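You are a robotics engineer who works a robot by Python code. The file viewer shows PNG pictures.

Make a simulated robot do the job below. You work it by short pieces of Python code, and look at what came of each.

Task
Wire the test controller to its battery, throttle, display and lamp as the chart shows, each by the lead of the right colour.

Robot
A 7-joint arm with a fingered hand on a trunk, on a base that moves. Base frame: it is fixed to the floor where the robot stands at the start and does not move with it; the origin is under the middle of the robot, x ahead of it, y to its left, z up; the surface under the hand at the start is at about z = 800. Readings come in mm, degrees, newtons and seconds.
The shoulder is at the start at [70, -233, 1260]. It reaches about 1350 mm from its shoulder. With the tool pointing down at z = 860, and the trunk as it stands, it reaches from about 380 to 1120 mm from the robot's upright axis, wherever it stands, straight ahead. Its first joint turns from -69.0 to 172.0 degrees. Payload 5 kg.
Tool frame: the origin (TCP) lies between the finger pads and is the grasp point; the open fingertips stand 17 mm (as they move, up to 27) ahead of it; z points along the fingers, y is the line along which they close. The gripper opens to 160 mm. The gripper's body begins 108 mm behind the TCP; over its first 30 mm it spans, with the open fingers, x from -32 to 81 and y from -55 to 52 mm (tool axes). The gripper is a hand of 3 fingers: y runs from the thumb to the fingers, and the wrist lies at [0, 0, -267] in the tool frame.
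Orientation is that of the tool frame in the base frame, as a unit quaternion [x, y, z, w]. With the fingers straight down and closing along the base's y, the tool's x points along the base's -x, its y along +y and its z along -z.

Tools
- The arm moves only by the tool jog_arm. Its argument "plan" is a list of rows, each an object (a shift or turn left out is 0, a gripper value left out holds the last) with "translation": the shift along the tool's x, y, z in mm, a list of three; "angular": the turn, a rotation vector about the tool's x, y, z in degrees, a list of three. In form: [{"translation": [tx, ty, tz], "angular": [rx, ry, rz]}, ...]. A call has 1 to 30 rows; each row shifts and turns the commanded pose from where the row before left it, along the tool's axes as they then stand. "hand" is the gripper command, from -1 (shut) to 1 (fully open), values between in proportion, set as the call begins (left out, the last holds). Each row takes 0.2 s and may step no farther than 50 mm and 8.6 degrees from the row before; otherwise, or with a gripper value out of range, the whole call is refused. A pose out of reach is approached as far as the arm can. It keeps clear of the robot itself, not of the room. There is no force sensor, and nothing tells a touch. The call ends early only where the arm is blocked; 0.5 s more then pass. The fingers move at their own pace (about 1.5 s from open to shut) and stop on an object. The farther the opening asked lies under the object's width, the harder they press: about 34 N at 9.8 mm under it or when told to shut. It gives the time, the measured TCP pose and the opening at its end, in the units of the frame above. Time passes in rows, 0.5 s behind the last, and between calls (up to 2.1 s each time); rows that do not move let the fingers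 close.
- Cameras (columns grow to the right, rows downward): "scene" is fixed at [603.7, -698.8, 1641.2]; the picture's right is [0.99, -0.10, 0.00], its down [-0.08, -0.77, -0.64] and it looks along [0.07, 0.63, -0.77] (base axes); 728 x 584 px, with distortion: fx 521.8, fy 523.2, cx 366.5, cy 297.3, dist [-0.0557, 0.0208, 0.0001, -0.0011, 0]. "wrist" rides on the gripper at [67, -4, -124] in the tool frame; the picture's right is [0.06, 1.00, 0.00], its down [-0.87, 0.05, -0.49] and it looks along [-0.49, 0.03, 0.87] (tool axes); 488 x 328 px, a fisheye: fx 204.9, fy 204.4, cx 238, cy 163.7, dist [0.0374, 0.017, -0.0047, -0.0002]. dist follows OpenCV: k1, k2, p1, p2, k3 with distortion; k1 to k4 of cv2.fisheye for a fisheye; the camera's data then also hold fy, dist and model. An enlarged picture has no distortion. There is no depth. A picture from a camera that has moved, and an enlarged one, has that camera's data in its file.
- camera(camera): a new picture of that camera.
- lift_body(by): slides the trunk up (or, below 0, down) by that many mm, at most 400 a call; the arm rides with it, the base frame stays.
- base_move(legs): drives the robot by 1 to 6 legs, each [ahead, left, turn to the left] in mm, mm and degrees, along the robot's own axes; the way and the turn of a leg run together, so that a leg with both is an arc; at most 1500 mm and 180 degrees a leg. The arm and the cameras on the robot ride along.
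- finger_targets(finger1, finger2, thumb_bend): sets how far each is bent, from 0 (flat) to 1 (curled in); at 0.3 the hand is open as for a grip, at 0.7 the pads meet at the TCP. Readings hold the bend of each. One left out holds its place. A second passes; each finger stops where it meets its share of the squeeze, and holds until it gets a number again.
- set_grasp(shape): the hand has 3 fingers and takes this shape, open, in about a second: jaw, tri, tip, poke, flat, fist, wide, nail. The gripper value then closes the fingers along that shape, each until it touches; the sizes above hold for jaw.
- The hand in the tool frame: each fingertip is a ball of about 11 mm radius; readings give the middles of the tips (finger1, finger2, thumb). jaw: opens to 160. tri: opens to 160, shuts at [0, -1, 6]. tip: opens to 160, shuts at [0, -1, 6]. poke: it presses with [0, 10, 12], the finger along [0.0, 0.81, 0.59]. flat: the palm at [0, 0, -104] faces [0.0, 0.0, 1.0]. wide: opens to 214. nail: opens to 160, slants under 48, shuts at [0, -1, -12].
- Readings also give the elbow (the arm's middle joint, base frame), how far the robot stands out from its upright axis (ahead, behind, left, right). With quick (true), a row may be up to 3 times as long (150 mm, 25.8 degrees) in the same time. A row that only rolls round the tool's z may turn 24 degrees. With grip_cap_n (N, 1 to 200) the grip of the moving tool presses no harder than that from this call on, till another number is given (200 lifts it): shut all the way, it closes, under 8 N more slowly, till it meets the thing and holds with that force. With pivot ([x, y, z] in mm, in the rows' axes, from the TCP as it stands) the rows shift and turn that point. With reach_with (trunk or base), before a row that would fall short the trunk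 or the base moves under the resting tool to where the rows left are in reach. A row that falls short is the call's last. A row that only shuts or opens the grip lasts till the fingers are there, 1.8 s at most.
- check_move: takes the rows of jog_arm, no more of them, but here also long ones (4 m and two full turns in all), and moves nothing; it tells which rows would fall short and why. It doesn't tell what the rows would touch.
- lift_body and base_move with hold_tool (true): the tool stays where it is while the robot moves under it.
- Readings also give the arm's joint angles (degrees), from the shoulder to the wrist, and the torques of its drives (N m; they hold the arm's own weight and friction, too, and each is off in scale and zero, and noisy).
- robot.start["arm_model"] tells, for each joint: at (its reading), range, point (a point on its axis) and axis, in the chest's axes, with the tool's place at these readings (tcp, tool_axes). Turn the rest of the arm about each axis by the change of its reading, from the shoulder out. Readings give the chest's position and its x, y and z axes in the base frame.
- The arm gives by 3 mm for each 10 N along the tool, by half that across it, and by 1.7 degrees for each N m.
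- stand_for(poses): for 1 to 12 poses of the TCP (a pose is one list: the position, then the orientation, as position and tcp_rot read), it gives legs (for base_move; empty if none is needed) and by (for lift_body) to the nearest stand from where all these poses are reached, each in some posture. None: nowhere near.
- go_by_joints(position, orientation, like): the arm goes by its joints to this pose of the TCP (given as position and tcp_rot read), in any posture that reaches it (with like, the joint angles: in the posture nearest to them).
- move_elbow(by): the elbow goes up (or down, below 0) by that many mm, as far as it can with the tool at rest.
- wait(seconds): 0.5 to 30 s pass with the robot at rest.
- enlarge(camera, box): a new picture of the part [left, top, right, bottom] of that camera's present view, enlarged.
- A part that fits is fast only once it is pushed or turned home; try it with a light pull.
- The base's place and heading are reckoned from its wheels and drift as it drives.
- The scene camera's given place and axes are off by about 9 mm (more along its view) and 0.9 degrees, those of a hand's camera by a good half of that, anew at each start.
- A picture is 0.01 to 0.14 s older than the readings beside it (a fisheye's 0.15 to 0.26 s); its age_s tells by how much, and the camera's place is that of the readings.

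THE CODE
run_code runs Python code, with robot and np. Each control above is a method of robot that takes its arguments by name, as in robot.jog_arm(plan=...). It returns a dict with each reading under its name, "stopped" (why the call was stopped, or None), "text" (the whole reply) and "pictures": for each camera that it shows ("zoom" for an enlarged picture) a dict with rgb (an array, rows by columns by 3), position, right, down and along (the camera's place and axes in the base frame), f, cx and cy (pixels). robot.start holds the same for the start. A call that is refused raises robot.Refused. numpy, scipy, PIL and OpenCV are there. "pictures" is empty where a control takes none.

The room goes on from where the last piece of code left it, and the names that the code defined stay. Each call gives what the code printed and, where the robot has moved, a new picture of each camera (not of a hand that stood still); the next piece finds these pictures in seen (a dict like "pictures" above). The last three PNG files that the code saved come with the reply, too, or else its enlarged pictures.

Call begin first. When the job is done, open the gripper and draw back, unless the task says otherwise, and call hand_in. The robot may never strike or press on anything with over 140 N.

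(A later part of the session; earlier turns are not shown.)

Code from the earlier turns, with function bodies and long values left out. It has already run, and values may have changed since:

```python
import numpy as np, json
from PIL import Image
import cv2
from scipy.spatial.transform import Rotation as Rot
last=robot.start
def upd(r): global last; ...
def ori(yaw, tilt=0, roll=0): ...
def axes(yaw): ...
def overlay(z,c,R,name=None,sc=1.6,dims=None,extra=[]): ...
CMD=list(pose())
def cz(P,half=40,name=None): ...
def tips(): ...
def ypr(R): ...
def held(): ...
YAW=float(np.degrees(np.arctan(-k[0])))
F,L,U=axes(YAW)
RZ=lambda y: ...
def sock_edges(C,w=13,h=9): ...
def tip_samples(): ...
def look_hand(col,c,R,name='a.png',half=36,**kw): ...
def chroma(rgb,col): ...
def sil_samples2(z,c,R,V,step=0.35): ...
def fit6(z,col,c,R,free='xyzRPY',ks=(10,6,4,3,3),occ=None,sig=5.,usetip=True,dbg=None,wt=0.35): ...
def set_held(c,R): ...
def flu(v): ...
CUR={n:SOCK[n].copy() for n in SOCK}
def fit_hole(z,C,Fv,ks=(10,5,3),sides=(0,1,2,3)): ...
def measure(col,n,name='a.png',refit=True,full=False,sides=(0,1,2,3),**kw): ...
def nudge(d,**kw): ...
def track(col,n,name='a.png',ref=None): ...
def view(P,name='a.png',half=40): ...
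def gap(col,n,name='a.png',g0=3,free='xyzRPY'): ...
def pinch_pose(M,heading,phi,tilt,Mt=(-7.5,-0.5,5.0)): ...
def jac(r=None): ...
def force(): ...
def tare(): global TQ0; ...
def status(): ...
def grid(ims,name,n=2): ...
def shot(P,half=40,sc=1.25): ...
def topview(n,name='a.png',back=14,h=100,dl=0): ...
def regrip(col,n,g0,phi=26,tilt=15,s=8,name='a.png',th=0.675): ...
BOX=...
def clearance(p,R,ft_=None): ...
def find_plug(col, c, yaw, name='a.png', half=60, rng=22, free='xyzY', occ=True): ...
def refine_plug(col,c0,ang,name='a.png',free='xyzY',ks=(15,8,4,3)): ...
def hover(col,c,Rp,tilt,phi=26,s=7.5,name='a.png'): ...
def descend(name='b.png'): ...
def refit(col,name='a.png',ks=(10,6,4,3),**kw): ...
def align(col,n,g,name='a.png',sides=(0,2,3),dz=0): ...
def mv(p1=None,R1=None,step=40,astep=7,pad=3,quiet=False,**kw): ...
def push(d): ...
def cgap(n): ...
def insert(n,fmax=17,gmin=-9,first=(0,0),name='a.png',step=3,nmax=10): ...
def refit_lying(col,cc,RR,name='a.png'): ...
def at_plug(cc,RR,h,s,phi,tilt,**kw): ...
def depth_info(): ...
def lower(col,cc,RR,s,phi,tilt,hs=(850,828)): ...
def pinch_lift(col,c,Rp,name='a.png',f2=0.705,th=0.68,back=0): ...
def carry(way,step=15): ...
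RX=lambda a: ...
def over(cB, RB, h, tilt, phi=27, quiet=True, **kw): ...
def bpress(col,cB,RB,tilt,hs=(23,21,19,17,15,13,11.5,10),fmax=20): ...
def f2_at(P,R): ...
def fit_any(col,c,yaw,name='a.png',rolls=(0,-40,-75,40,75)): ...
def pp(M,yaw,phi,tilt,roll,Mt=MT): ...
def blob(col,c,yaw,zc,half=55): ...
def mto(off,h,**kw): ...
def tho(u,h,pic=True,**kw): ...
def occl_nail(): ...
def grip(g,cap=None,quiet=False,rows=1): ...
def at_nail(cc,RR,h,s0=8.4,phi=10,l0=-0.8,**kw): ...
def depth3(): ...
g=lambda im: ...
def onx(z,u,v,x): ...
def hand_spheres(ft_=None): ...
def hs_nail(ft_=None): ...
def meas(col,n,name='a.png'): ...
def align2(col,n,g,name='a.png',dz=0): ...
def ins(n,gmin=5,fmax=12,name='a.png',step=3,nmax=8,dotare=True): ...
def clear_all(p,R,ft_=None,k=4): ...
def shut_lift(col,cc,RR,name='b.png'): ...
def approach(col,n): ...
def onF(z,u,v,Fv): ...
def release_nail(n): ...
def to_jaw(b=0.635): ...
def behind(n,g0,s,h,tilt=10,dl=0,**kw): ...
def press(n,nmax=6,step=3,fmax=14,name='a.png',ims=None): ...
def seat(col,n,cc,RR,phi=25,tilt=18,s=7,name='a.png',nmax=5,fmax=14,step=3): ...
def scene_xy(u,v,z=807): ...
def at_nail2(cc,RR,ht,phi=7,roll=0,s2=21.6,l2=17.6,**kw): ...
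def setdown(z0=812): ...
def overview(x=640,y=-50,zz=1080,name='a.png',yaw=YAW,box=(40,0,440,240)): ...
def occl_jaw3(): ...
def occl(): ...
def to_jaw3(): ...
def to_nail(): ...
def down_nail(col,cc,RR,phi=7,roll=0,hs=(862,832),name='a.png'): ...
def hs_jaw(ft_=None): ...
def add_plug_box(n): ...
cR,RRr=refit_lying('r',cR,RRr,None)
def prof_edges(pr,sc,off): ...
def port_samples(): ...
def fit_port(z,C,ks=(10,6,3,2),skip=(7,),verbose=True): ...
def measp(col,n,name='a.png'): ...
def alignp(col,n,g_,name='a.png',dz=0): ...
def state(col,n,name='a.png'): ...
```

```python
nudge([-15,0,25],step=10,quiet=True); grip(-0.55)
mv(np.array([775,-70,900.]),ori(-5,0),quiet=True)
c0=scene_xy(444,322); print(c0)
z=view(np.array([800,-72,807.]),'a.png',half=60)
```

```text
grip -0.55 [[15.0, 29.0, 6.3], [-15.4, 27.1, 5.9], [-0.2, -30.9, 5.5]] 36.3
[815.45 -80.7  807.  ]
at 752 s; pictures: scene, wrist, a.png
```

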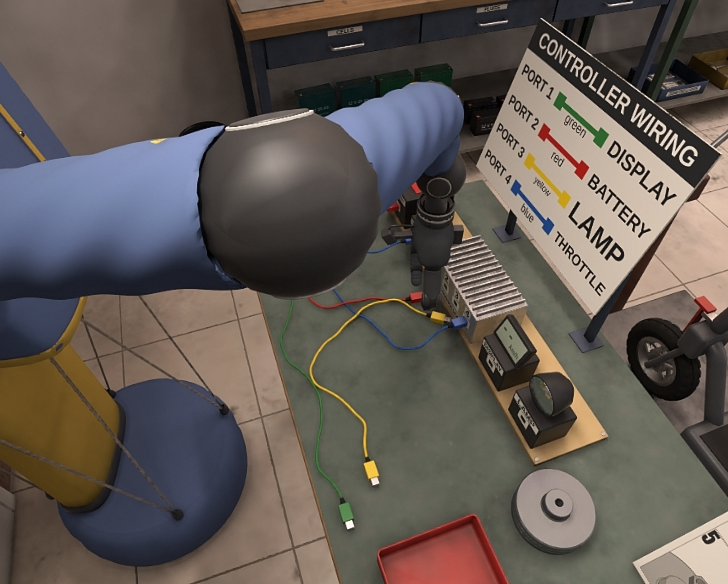

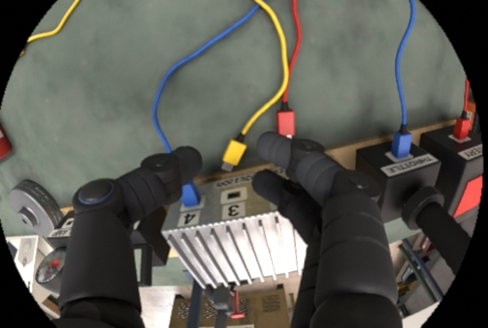

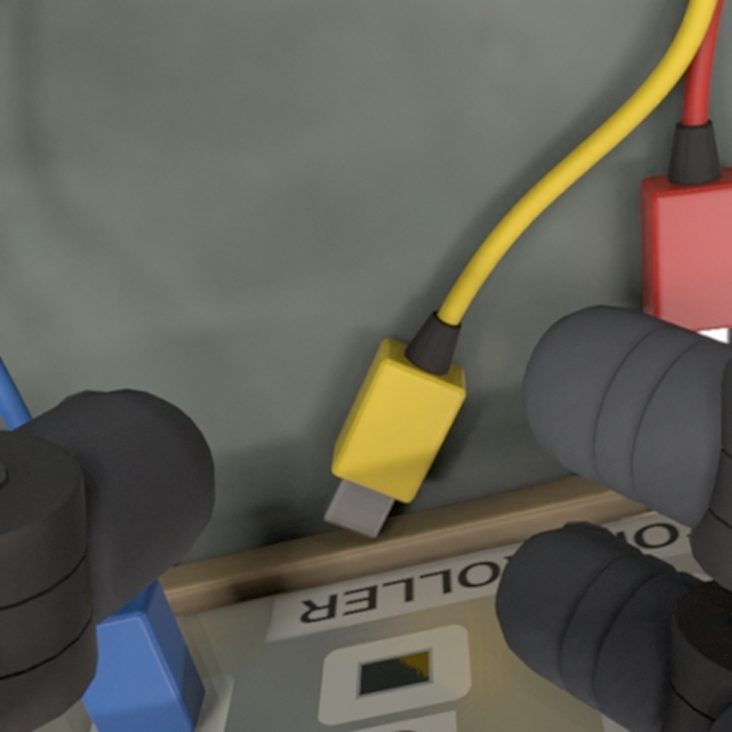

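```python
cc,RR=find_plug('y',np.array([802,-72,807.]),-28,None)
cc,RR=refit_lying('y',cc,RR,'a.png'); print(flu(cc))
BC=[F*f+L*(-304)+U*z for f,z in [(768,852),(758,850),(748,846),(738,840),(728,832),(718,822),(708,812)]]
def cl_pts(p,R,pts,r0,ft_=None): return min((round(float(np.linalg.norm(p+R.apply(c)-q)-r-r0),1),i) for i,(c,r) in enumerate(hand_spheres(ft_)) for q in pts)
FT=[[15,23,6],[-15,23,6],[0,-24,5]]
for phi in (20,26,32,38):
  for tilt in (0,5,10):
    M=cc+RR.apply([8-28,0,0]); M[2]=813+tilt*0.4
    R=RZ(YAW)*Rot.from_euler('y',-tilt,degrees=True)*ori(ypr(RR)[0]+phi-YAW,0); p=M-R.apply([-7.5,0,5.5])
    print(phi,tilt,clear_all(p,R,FT,k=2),'cable',cl_pts(p,R,BC,2.5,FT))
```

```text
coarse [820.83 -74.45 806.7 ] -25.6 30.6 20.6
plug [821.32 -74.32 806.7 ] -25.7 [246, 0.69] | free [820.18 -74.18 808.85] [-25.33   0.     0.  ] [246, 0.24]
plug [820.49 -74.16 808.33] [-25.35   0.16  -0.77] [246, 0.16]
[ 781.89 -259.54  808.33]
20 0 [(-5.9, 17, 0), (-2.3, 16, 0)] cable (2.8, 3)
20 5 [(-1.2, 13, 9), (-0.5, 17, 0)] cable (3.7, 3)
20 10 [(0.5, 13, 9), (4.1, 15, 0)] cable (5.0, 3)
26 0 [(-0.7, 17, 0), (0.1, 13, 9)] cable (0.9, 3)
26 5 [(0.7, 13, 9), (4.6, 17, 0)] cable (1.2, 3)
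26 10 [(2.0, 13, 9), (8.0, 15, 0)] cable (2.1, 3)
32 0 [(2.4, 13, 9), (3.2, 3, 10)] cable (-2.0, 3)
32 5 [(2.8, 13, 9), (6.9, 3, 10)] cable (-0.2, 3)
32 10 [(3.8, 13, 9), (10.5, 2, 10)] cable (0.5, 3)
38 0 [(-1.6, 3, 10), (3.6, 5, 10)] cable (-3.6, 3)
38 5 [(2.1, 3, 10), (5.0, 13, 9)] cable (-2.6, 3)
38 10 [(5.8, 3, 10), (5.8, 13, 9)] cable (-0.8, 3)
at 752 s; pictures: a.png
```

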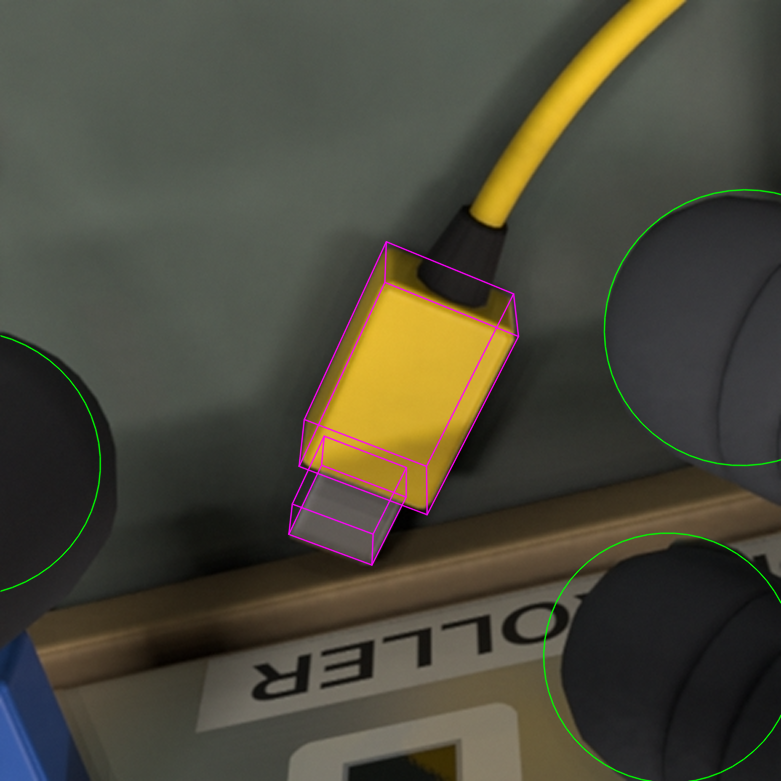

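```python
BOX[9]=((793,-585,800),(935,115,812))
def at_drag(cc,RR,h,phi=26,tilt=8,s=7,**kw):
    M=cc+RR.apply([s-28,0,0]); M[2]=h
    R=RZ(YAW)*Rot.from_euler('y',-tilt,degrees=True)*ori(ypr(RR)[0]+phi-YAW,0); p=M-R.apply([-7.5,0,5.5])
    assert clearance(p,R)[0]>1,clear_all(p,R)
    mv(p,R,quiet=True,**kw)
grip(-0.69)
at_drag(cc,RR,865,step=15); at_drag(cc,RR,835,step=8); cc,RR=refit_lying('y',cc,RR,None)
at_drag(cc,RR,822,step=5); cc,RR=refit_lying('y',cc,RR,'b.png'); tare()
for h in np.arange(819,811,-1.0):
    at_drag(cc,RR,h); fo=force(); print(h,fo.round(1),last['fingertips'])
    if fo[2]<-2.5: break
cc,RR=refit_lying('y',cc,RR,'a.png')
t=RR.inv().apply(tips()-cc); print('tips s',(t[:,0]+28).round(1),'lat',t[:,1].round(1),'below top',(6.5-t[:,2]).round(1))
```

```text
grip -0.69 [[14.7, 20.6, 7.4], [-15.4, 21.9, 5.2], [0.5, -24.4, 4.3]] 22.8
plug [819.17 -73.34 809.2 ] [-25.28   0.69   0.28] [226, 0.11]
plug [818.76 -73.44 808.7 ] [-25.56  -0.1   -0.61] [229, 0.13]
819.0 [ 0.3 -0.3 -1.1] [[13.9, 23.1, 7.2], [-14.7, 23.8, 5.4], [0.5, -24.4, 4.3]]
818.0 [ 0.  -0.4 -0.5] [[13.9, 23.1, 7.2], [-14.7, 23.8, 5.4], [0.5, -24.4, 4.3]]
817.0 [ 0.3 -0.5 -0.1] [[15.7, 23.1, 7.0], [-14.7, 23.8, 5.4], [0.5, -24.4, 4.3]]
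816.0 [ 0.4 -0.6 -2.7] [[15.7, 23.1, 7.0], [-14.7, 23.8, 5.4], [0.5, -24.4, 4.3]]
plug [818.44 -74.19 808.71] [-25.64  -1.08  -0.31] [238, 0.14]
tips s [-23.7   3.   10.6] lat [ 11.5  25.2 -24.7] below top [ 2.1 -3.2 -0.3]
at 761 s; pictures: scene, wrist, b.png, a.png
```

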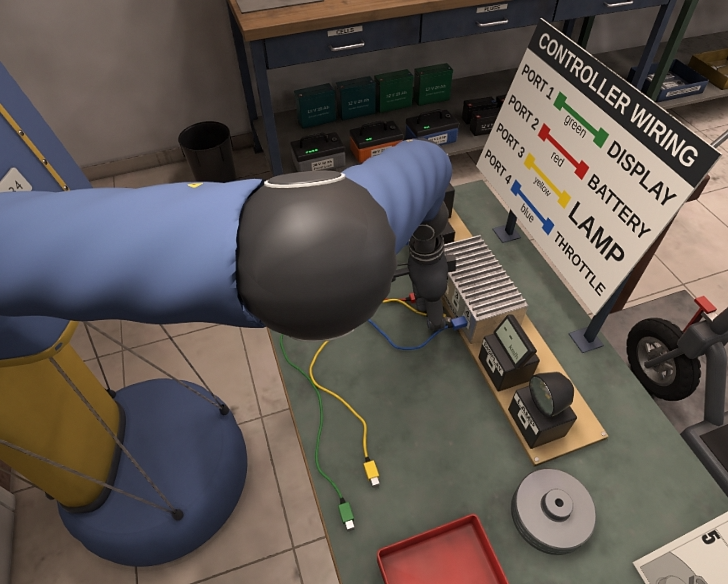

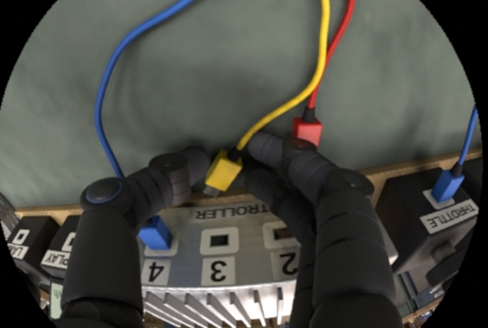

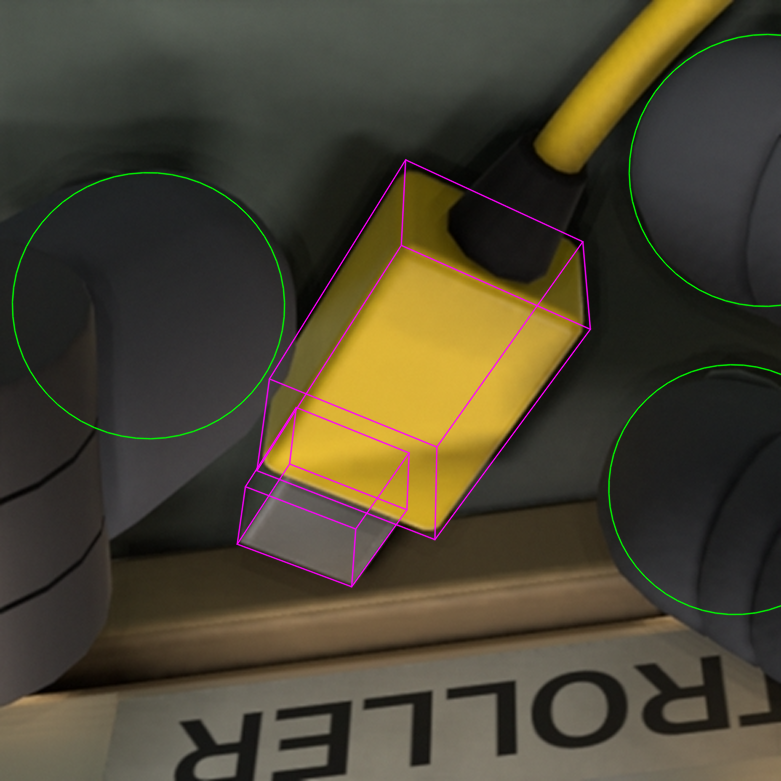

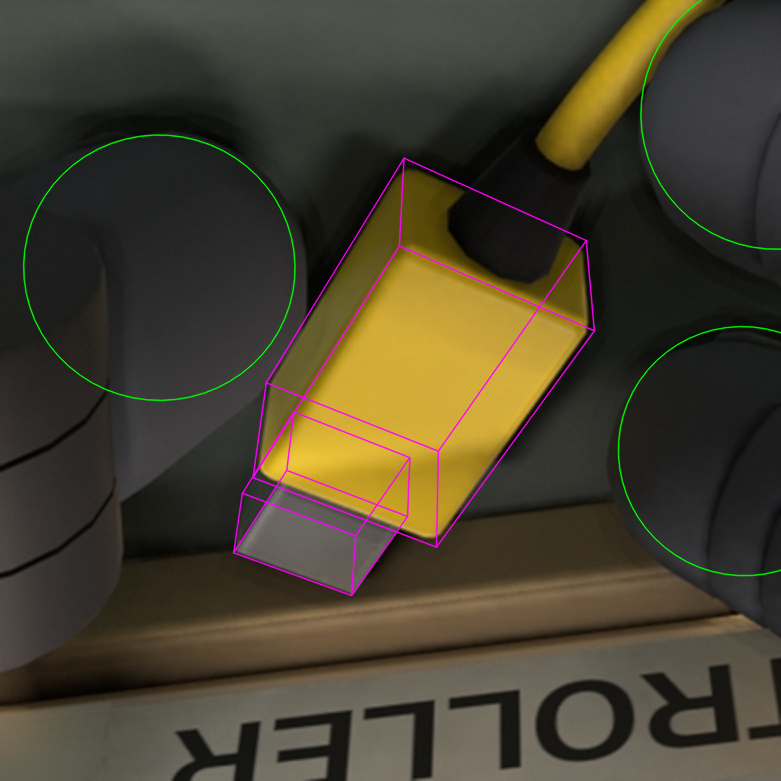

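```python
at_drag(cc,RR,817,tilt=4); tare()
for h in np.arange(816,811,-1.0):
    at_drag(cc,RR,h,tilt=4); fo=force(); print(h,fo.round(1),last['fingertips'])
    if fo[2]<-2.5: break
mv(CMD[0]+[0,0,0.6],quiet=True)
grip(-0.9,cap=5); upd(robot.wait(seconds=1)); print(last['fingertips'],force().round(1))
ims=[shot(cc+RR.apply([-12,0,0]),45,1.0)]; set_held(cc,RR)
for i in range(2):
    nudge([-10,0,0.5],step=5,quiet=True); print(last['fingertips'],force().round(1)); ims.append(shot(held()[0]+RR.apply([-12,0,0]),45,1.0))
grid(ims,'a.png',3)
```

```text
816.0 [-0.2 -0.1  1.2] [[15.7, 23.1, 7.0], [-14.7, 23.8, 5.4], [0.5, -24.4, 4.3]]
815.0 [-0.3  0.4  0.2] [[15.7, 23.1, 7.0], [-14.7, 23.8, 5.4], [0.5, -24.4, 4.3]]
814.0 [ 0.1  0.1 -1.2] [[15.7, 23.1, 7.0], [-14.7, 23.8, 5.4], [0.5, -24.4, 4.3]]
813.0 [-0.1  0.5 -3.7] [[15.7, 23.1, 7.0], [-14.7, 23.8, 5.4], [0.5, -24.7, 4.3]]
grip -0.9 [[14.9, 19.2, 7.5], [-14.9, 15.6, 7.4], [0.1, -19.8, 4.8]] 13.9
[[15.2, 16.7, 5.8], [-14.8, 15.4, 5.9], [-0.6, -18.1, 3.8]] [ 0.7  1.  -3.7]
[[14.9, 14.9, 4.2], [-14.8, 15.4, 5.9], [-0.3, -15.9, 3.8]] [-0.8  0.3  1.1]
[[14.9, 14.9, 4.2], [-14.8, 15.4, 5.9], [-0.3, -15.9, 3.8]] [0.  0.4 0.5]
at 771 s; pictures: scene, wrist, a.png
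```

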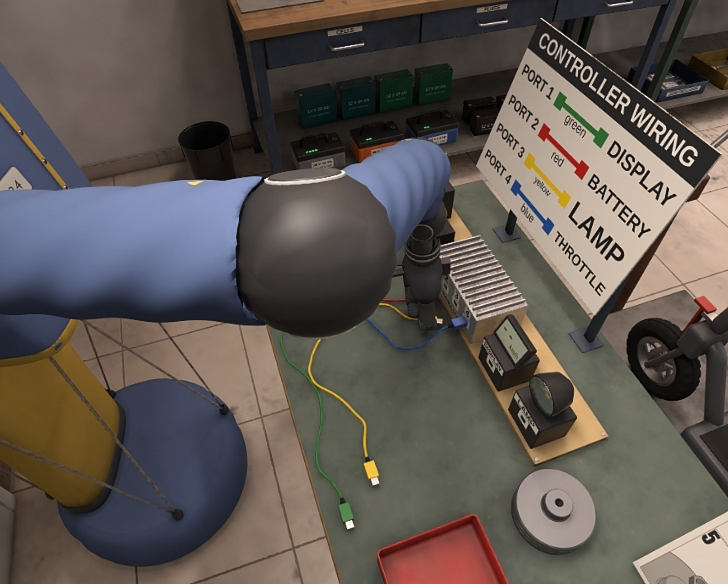

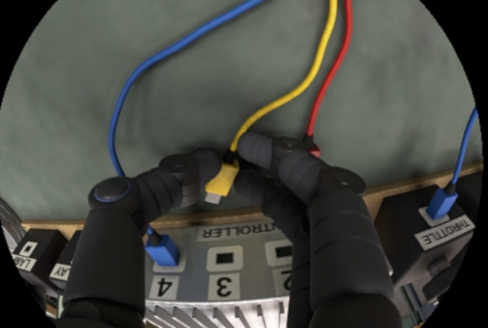

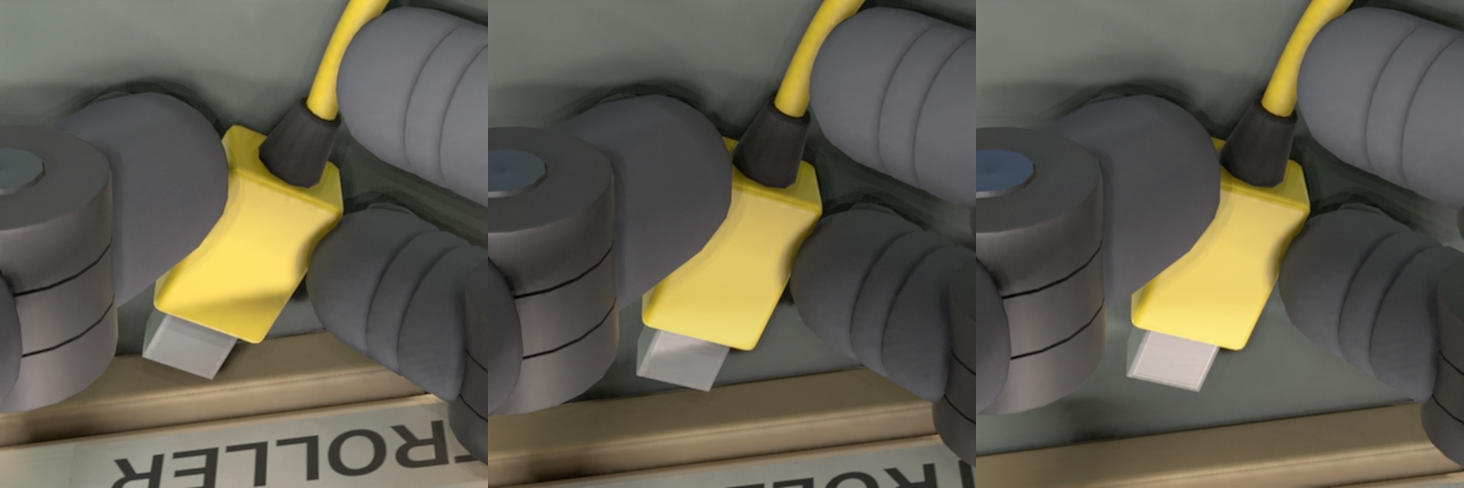

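```python
c_,R_,_z=look_hand('y',held()[0],RZ(8)*held()[1],name=None,half=40,usetip=False,free='xyY',ks=(30,15,8,4)); set_held(c_,R_)
cH,RH=held(); print(flu(cH),ypr(RH))
tgt=F*742+L*(-246)+U*(cH[2]+1.0)
Rn=RZ(5-ypr(RH)[0])*RH
carry([((cH+tgt)/2-F*4,RZ((5-ypr(RH)[0])/2)*RH),(tgt,Rn)],step=4)
mv(CMD[0]-[0,0,1.0],quiet=True)
grip(-0.66,rows=3); mv(CMD[0]+[0,0,30],step=8,quiet=True)
cc,RR=fit_any('y',tgt,5,'a.png',rolls=(0,-30,30)); print(flu(cc))
```

```text
plug [801.93 -78.9  809.71] [-17.52  -1.08  -0.32] [139, 0.73] in tool [-28.96  -9.46  11.72]
[ 762.74 -259.92  809.71] [-17.52  -1.08  -0.32]
at [778.57 -70.09 810.71] [106.9, 23.4, -124.8, 105.2, -56.5, 5.2, 56.3] err [ 1.5   0.87 -0.98] [[-14.8, 15.4, 5.9], [-0.3, -15.9, 3.8]]
grip -0.66 [[15.5, 24.8, 6.6], [-15.3, 24.2, 7.2], [-0.1, -25.3, 4.8]] 28.8
plug [763.19 -80.65 817.21] [-13.91  32.56  32.04] [193, 0.78]
[ 724.62 -252.77  817.21]
at 778 s; pictures: scene, wrist, a.png
```

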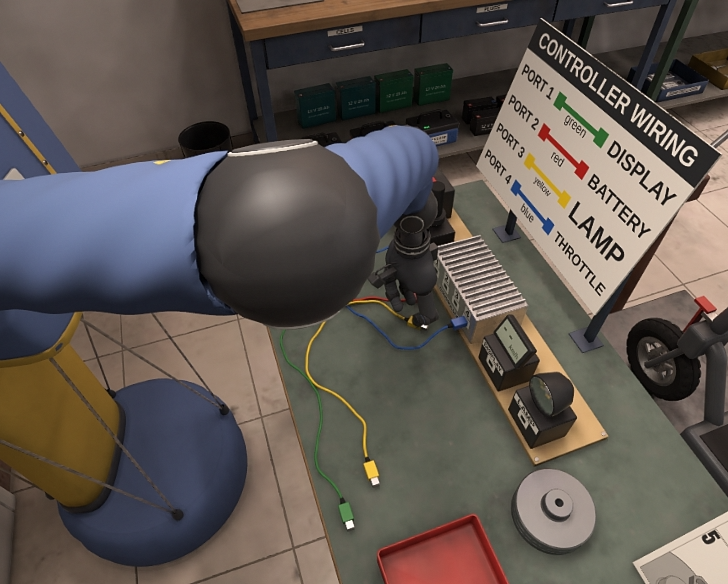

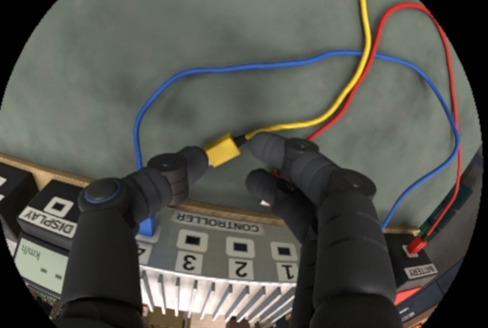

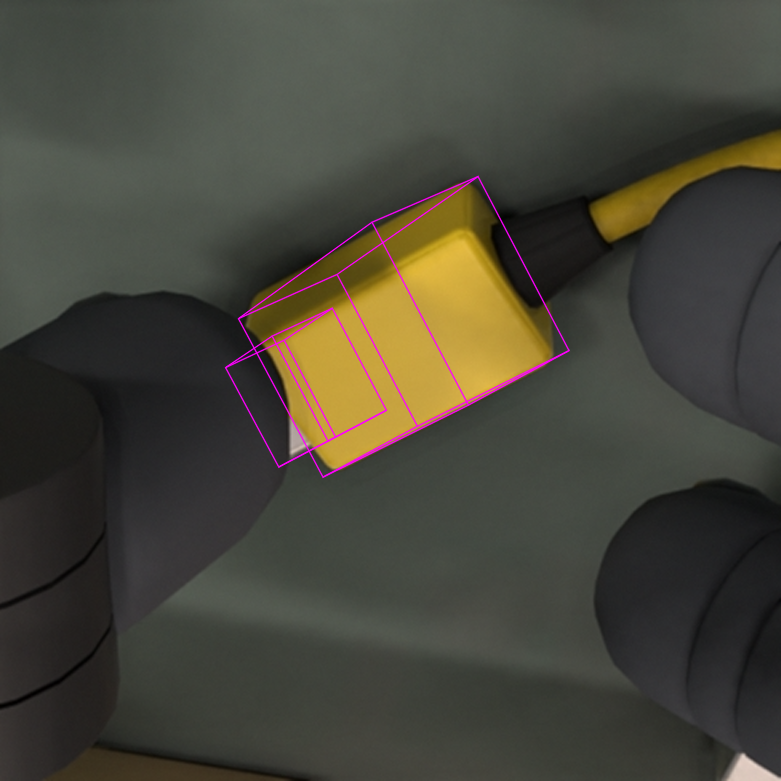

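```python
mv(CMD[0]+[0,0,30],quiet=True); grip(-0.55,cap=14)
mv(np.array([752,-72,885.]),ori(-28,0),quiet=True,astep=6)
cc,RR=find_plug('y',np.array([757,-76,807.]),-38,'b.png'); print(flu(cc))
cc,RR=down_nail('y',cc,RR,roll=3)
```

```text
grip -0.55 [[14.5, 28.2, 6.1], [-14.9, 27.7, 6.8], [-0.2, -30.3, 4.5]] 35.5
coarse [771.77 -82.59 806.7 ] -33.4 29.9 19.2
plug [771.93 -82.75 806.7 ] -33.2 [248, 0.43] | free [771.04 -82.17 809.01] [-33.28   0.     0.  ] [249, 0.21]
[ 731.91 -256.04  809.01]
plug [771.81 -82.79 806.57] [-33.11   4.11  -0.28] [248, 0.19]
plug [772.2  -82.77 808.27] [-32.92   3.23  -0.28] [249, 0.19]
plug [771.19 -83.52 808.85] [-33.21   2.88  -0.2 ] [248, 0.16]
plug [770.31 -82.7  809.25] [-33.49   2.45  -0.23] [249, 0.14]
817.0 822.7 [ 0.3 -0.1  0.6]
816.0 822.3 [ 0.1  0.2 -0.3]
815.0 821.7 [ 0.2  0.2 -0.5]
814.0 820.4 [0.1 0.  1.2]
813.0 818.5 [-0.1  0.  -1.8]
812.0 818.3 [-0.3  0.2 -1. ]
811.0 819.6 [ 0.2 -0.1 -4.1]
plug [770.58 -82.65 807.84] [-33.37   2.02  -0.47] [250, 0.12]
tips s [-8.9 21.3 10.7] lat [ 21.   26.3 -24.4] below top [4.4 2.6 0.3]
at 795 s; pictures: scene, wrist, b.png, a.png
```

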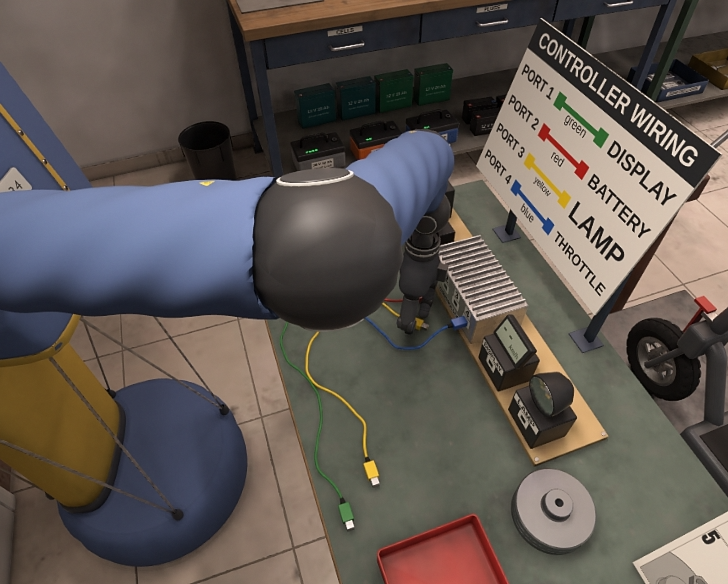

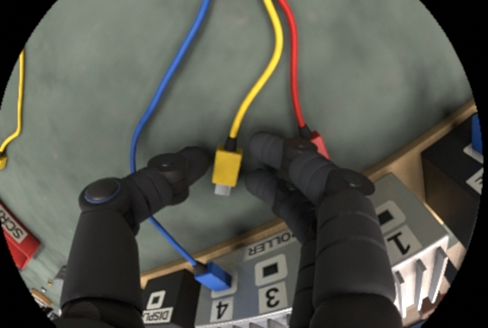

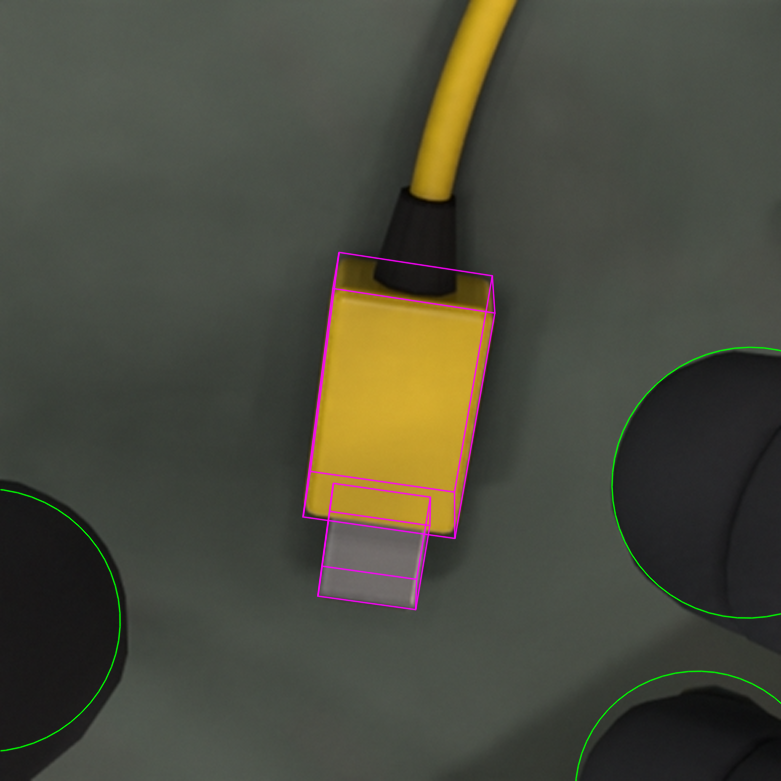

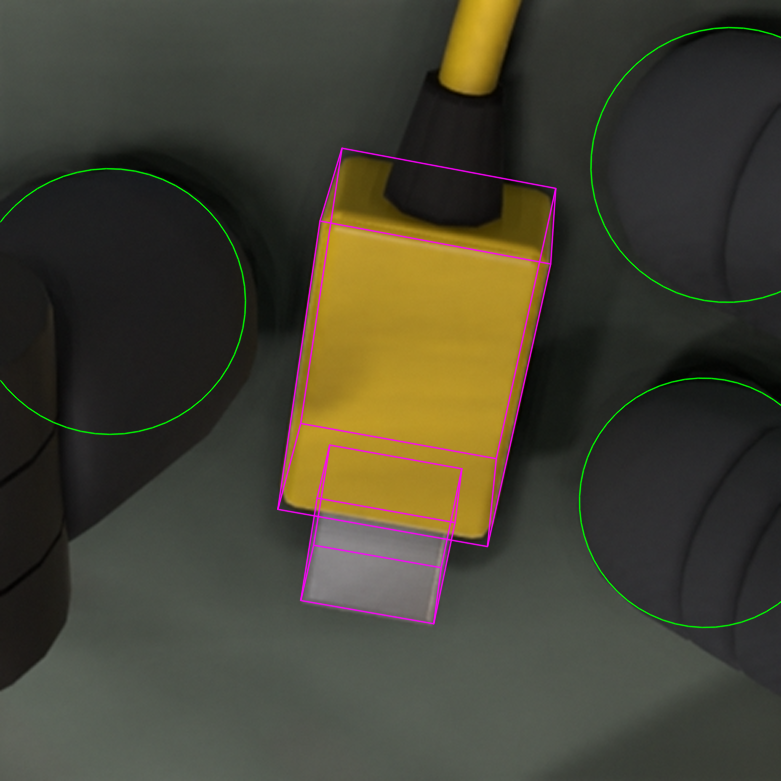

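```python
shut_lift('y',cc,RR,'a.png')
cH,RH=held()
carry([(cH+[0,4,4],-20),(F*745+L*(-235)+U*838,5)],step=6)
cR,RRr=refine_plug('r',cR,10,'b.png'); print(flu(cR))
```

```text
grip -1 [[14.6, 16.1, 5.8], [-14.7, 16.8, 6.4], [0.2, -16.4, 4.4]] 12.1
[[14.6, 16.1, 5.8], [-14.7, 16.8, 6.4], [0.2, -16.4, 4.4]] [-0.7 -0.3 -3.3]
plug [771.21 -81.37 808.31] [-35.91   2.33  -1.13] [121, 0.12]
grip -1 [[15.4, 14.3, 6.3], [-14.7, 16.8, 6.4], [-0.6, -15.9, 4.2]] 11.2
[[15.4, 14.3, 6.3], [-14.7, 16.8, 6.4], [-0.6, -15.9, 4.2]]
plug [771.75 -81.06 832.3 ] [-35.06   2.35  -1.1 ] [117, 0.39] in tool [-19.79  -0.95  10.2 ]
plug [771.78 -81.36 832.51] [-35.52  -0.72  -3.79] [160, 0.22, 0.06, 0.03, 0.14] in tool [-19.95  -1.21  10.  ]
   f1/f2/th: s [-9.3 20.  11.3] lat [  9.7  16.9 -17.6] below top [2.3 2.6 0.8] plug ypr [-35.52  -0.72  -3.79] hand ypr [-26.5    0.37  -2.98]
at [778.98 -58.69 838.  ] [108.1, 20.9, -123.8, 100.9, -59.7, 12.5, 63.8] err [1.55 1.5  0.91] [[-14.7, 16.8, 6.4], [-0.6, -15.9, 4.2]]
plug [785.29  -8.29 809.52] 9.0 [2, 0.4] | free [785.48  -8.86 809.56] [6.61 0.   0.  ] [3, 0.82]
[ 762.71 -187.97  809.56]
at 803 s; pictures: scene, wrist, a.png, b.png
```

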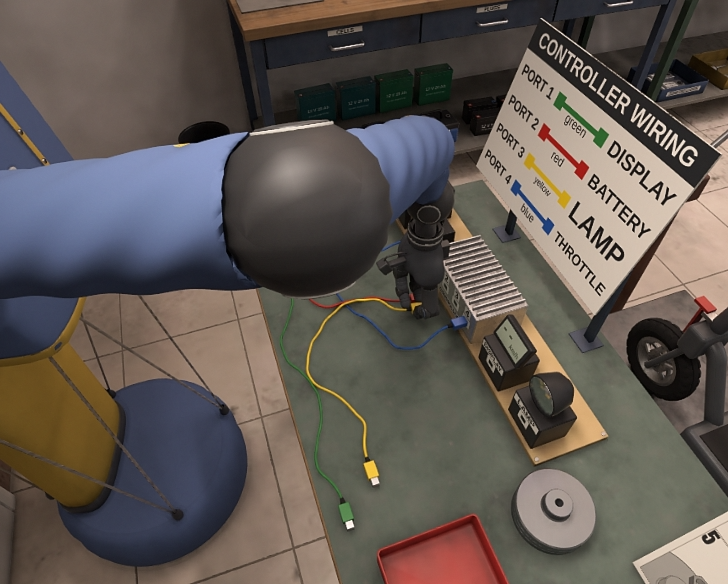

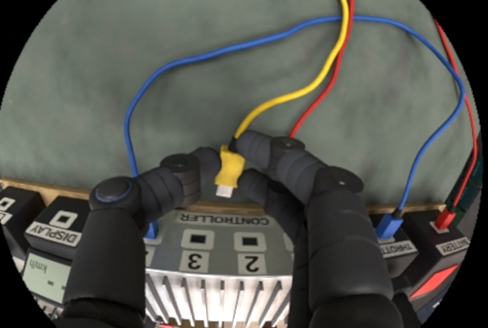

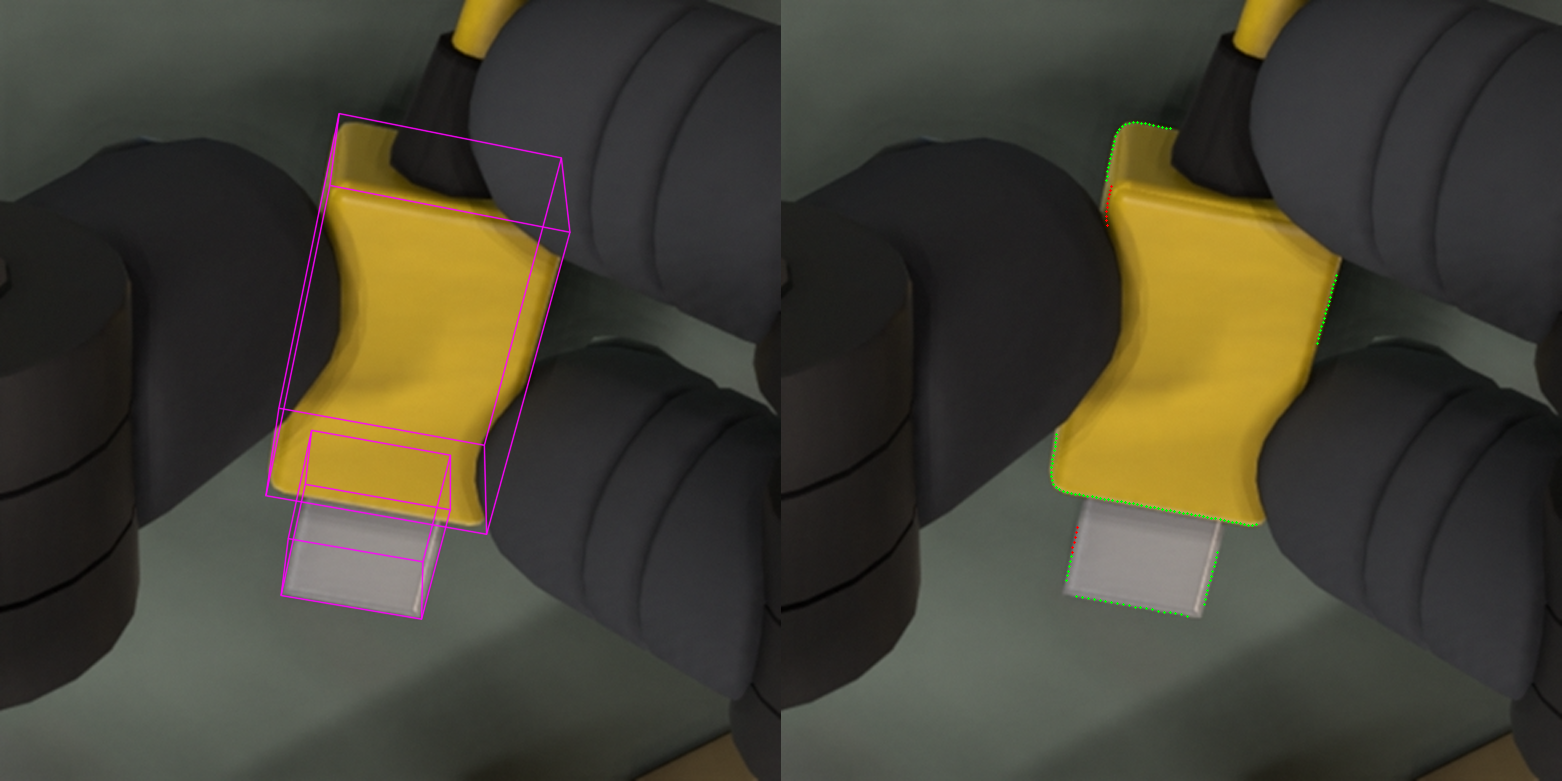

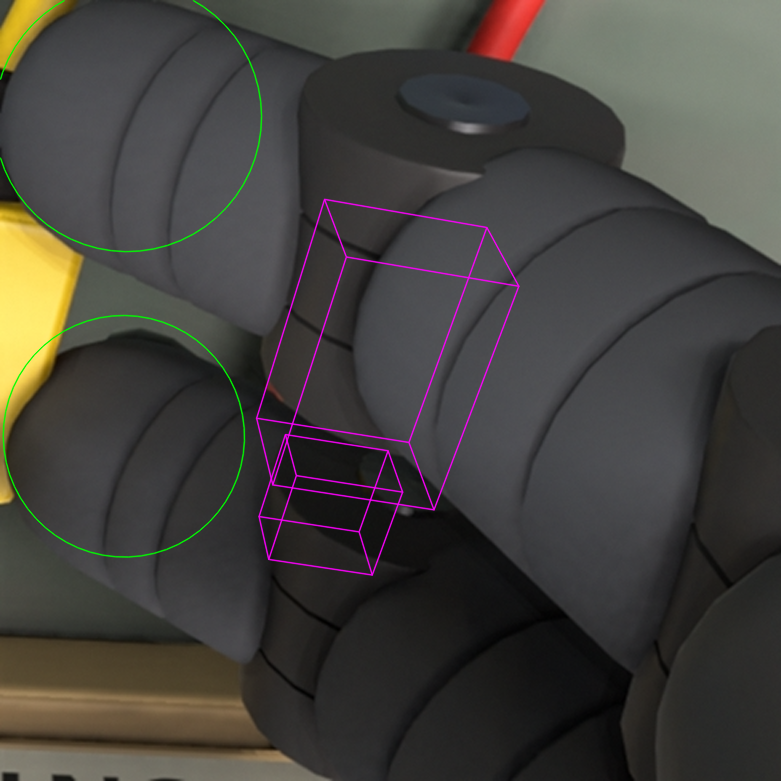

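```python
cR=np.array([787.17,-7.66,808.])
carry([(F*712+L*(-190)+U*836,10)],step=6)
cR,RRr=refine_plug('r',cR,10,'b.png'); print(flu(cR))
refit('y','a.png'); depth3()
```

```text
at [736.57 -22.42 836.  ] [107.8, 19.1, -122.1, 105.2, -60.1, 10.6, 64.8] err [-0.45  1.61  0.21] [[-14.7, 16.8, 6.4], [-0.6, -15.9, 4.2]]
plug [787.46 -10.03 808.  ] 5.9 [200, 0.34] | free [785.53 -10.63 810.2 ] [6.33 0.   0.  ] [199, 0.11]
[ 762.35 -189.7   810.2 ]
plug [736.61 -22.45 836.  ] [9.95 0.   0.  ] [114, 0.16] in tool [-19.98  -1.26  10.  ]
plug [736.58 -22.47 835.89] [10.01  0.98  0.21] [160, 0.26, -0.07, -0.29, 0.17] in tool [-19.94  -1.26  10.11]
   f1/f2/th: s [-9.4 20.  11.2] lat [  9.8  17.  -17.6] below top [2.8 2.7 0.9] plug ypr [10.01  0.98  0.21] hand ypr [19.07  0.48  0.88]
at 806 s; pictures: scene, wrist, b.png, a.png
```

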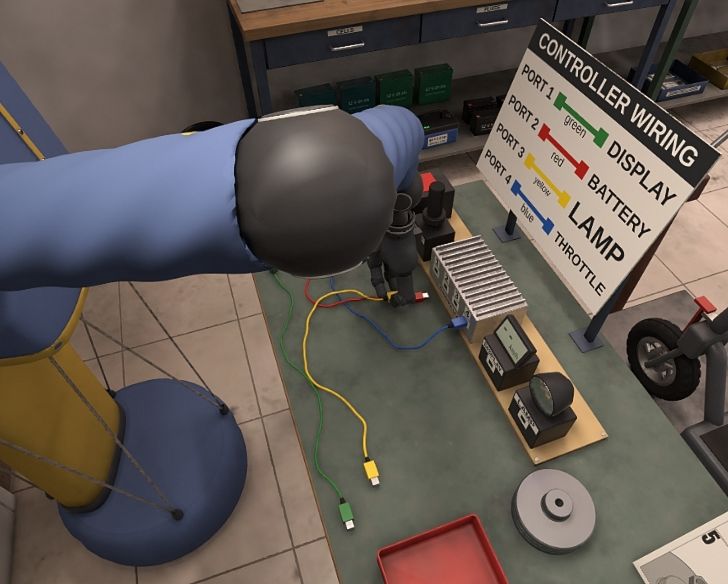

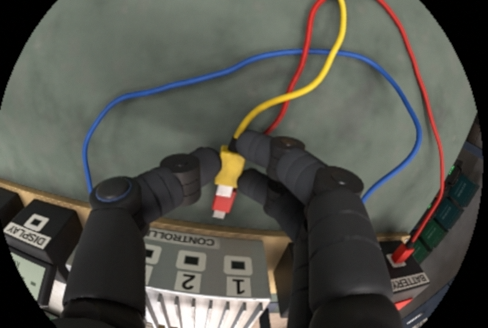

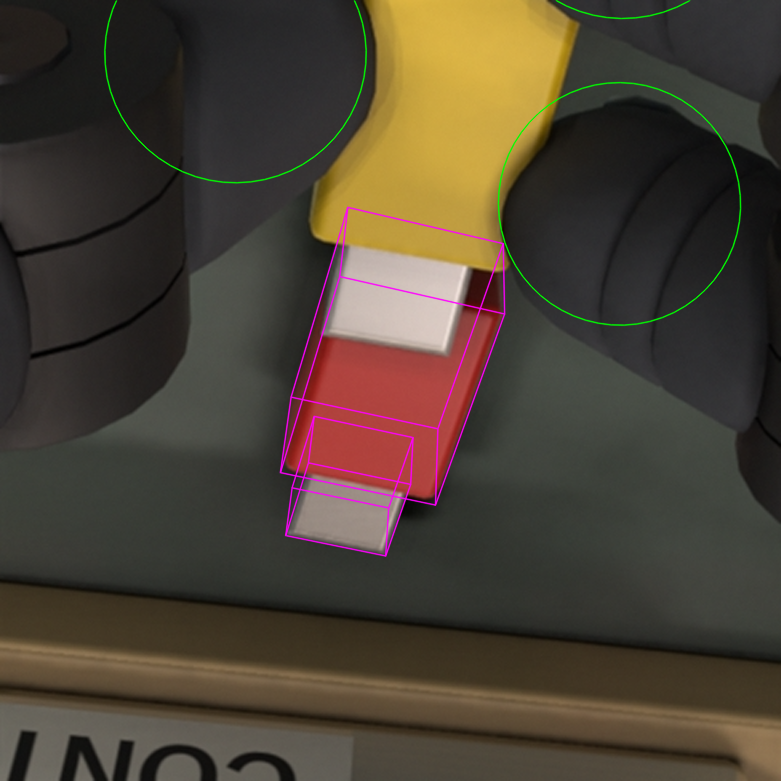

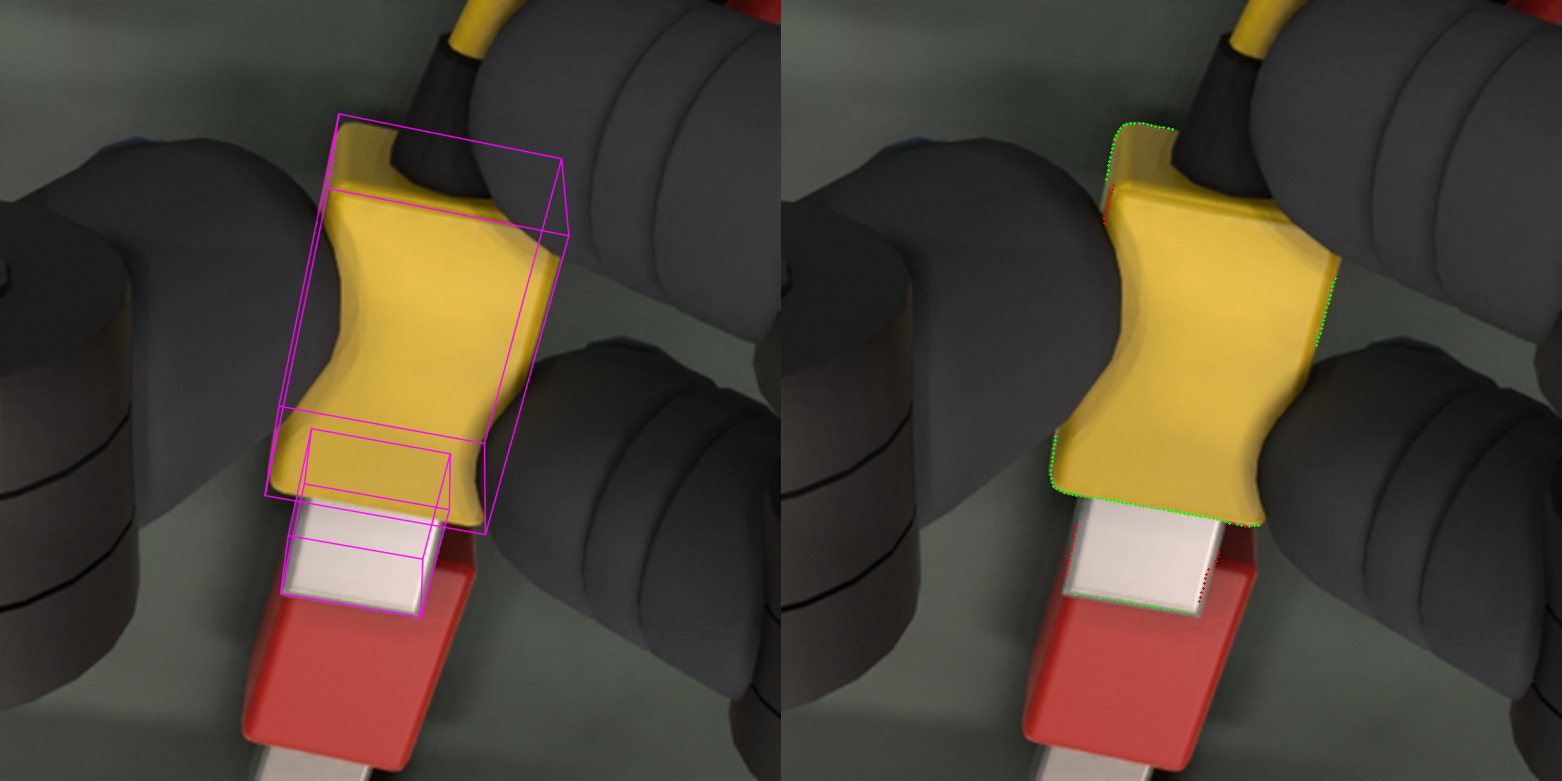

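```python
def deepen(col,cS,hd,travel=6,name='a.png',cap=4):
    a=axes(hd)[0]; c=np.r_[cS[:2],0]-a*1.5
    cH,RH=held()
    carry([(c+U*cH[2],hd),(c+U*825.5,RZ(hd)*RX(1.5))],step=6)
    grip(-1,cap=cap,rows=3); tare(); ims=[]; n=0
    for i in range(14):
        mv(CMD[0]-[0,0,1.0],quiet=True); fo=force()
        c_,R_,_z=look_hand(col,*held(),name=None,half=40,usetip=False,ks=(8,5,4,3),sig=3); set_held(c_,R_)
        t=R_.inv().apply(tips()-c_); dep=6.5-t[:,2]
        print('   force',fo.round(1),'depth',dep.round(1),last['fingertips'])
        if fo[2]<-2: n+=1
        if fo[2]<-14 or dep[1:].mean()>5.2 or n>=travel: break
    view(c_+R_.apply([-10,0,0]),'b.png')
    grip(-1,cap=14,rows=3)
    mv(CMD[0]+[0,0,18],step=5,quiet=True)
    refit(col,name,ks=(25,15,8,4,3)); depth3()
deepen('y',np.array([786.5,-10.3,808]),6.3)
```

```text
at [785.01 -10.46 825.5 ] [106.6, 17.5, -122.6, 98.9, -58.2, 11.5, 64.4] err [ 1.98  2.6  -0.71] [[-14.7, 16.8, 6.4], [-0.6, -15.9, 4.2]]
grip -1 [[15.4, 14.3, 6.3], [-14.6, 18.1, 7.1], [-0.4, -16.7, 4.7]] 10.0
plug [785.16 -10.55 823.54] [ 6.01 -0.23  3.26] [131, 0.18] in tool [-20.05  -1.42  11.07]
   force [-0.5  0.   0.8] depth [ 2.6  2.9 -0.2] [[15.0, 15.0, 6.9], [-14.6, 18.1, 7.1], [-0.4, -16.7, 4.7]]
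plug [785.05 -10.49 822.88] [ 6.   -0.5   2.05] [129, 0.15] in tool [-19.97  -1.31  10.74]
   force [-0.4 -0.   0.6] depth [2.6 2.8 0.4] [[15.0, 15.0, 6.9], [-14.6, 18.1, 7.1], [-0.4, -16.7, 4.7]]
plug [785.05 -10.52 821.89] [ 6.01 -0.58  1.62] [129, 0.15] in tool [-19.96  -1.34  10.72]
   force [-0.4  0.4 -0.4] depth [2.5 2.7 0.6] [[15.0, 15.0, 6.9], [-14.6, 18.1, 7.1], [-0.4, -16.7, 4.7]]
plug [785.01 -10.51 821.01] [ 6.16 -0.31  0.35] [127, 0.18] in tool [-19.92  -1.32  10.6 ]
   force [-0.2  0.5 -1.6] depth [1.6 2.5 1.2] [[15.1, 15.7, 6.0], [-14.6, 18.1, 7.1], [-0.4, -16.7, 4.7]]
plug [784.99 -10.54 820.04] [ 6.25 -0.17  0.17] [126, 0.19] in tool [-19.89  -1.34  10.57]
   force [-0.1  0.4 -2.9] depth [1.7 2.4 1.3] [[15.1, 15.7, 6.0], [-14.6, 18.1, 7.1], [-0.4, -16.7, 4.7]]
plug [785.03 -10.46 819.24] [ 6.37 -0.09  0.04] [127, 0.19] in tool [-19.95  -1.27  10.38]
   force [-0.4 -0.5 -5.9] depth [1.9 2.6 1.6] [[15.1, 15.7, 6.0], [-14.6, 18.1, 7.1], [-0.4, -16.7, 4.7]]
plug [784.99 -10.59 818.53] [ 6.46 -0.25 -0.2 ] [127, 0.18] in tool [-19.89  -1.38  10.08]
   force [ 0.   0.6 -6.9] depth [2.1 2.8 1.9] [[15.1, 15.7, 6.0], [-14.6, 18.1, 7.1], [-0.4, -16.7, 4.7]]
plug [784.97 -10.48 817.9 ] [ 6.61 -0.13 -0.06] [128, 0.2] in tool [-19.9   -1.25   9.72]
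   force [ 0.4 -0.2 -9.7] depth [2.5 3.2 2.2] [[15.1, 15.7, 6.0], [-14.6, 18.1, 7.1], [-0.4, -16.7, 4.7]]
plug [785.18 -10.47 817.27] [ 6.59 -0.23 -0.43] [127, 0.19] in tool [-20.11  -1.29   9.34]
   force [  0.6  -0.8 -11.7] depth [2.8 3.5 2.7] [[15.1, 15.7, 6.0], [-14.6, 18.1, 7.1], [-0.4, -16.7, 4.7]]
plug [785.12 -10.48 816.67] [ 6.71 -0.34 -0.38] [127, 0.19] in tool [-20.06  -1.27   8.94]
   force [  0.3  -1.2 -11.7] depth [3.1 3.9 3.1] [[15.1, 15.7, 6.0], [-14.6, 18.1, 7.1], [-0.4, -16.7, 4.7]]
grip -1 [[15.5, 14.1, 5.9], [-15.1, 17.7, 7.2], [0.0, -15.2, 5.5]] 9.9
plug [784.87  -9.32 834.66] [ 9.83 -0.32 -0.4 ] [117, 0.47] in tool [-20.12  -0.08   8.99]
plug [784.85  -9.88 834.93] [ 8.52 -1.   -1.95] [160, 0.41, 0.08, -0.17, -0.35] in tool [-19.96  -0.61   8.7 ]
   f1/f2/th: s [-8.1 20.9  9.9] lat [ 11.1  17.8 -17.1] below top [4.5 3.8 4.3] plug ypr [ 8.52 -1.   -1.95] hand ypr [15.36 -0.69  1.99]
at 821 s; pictures: scene, wrist, b.png, a.png
```

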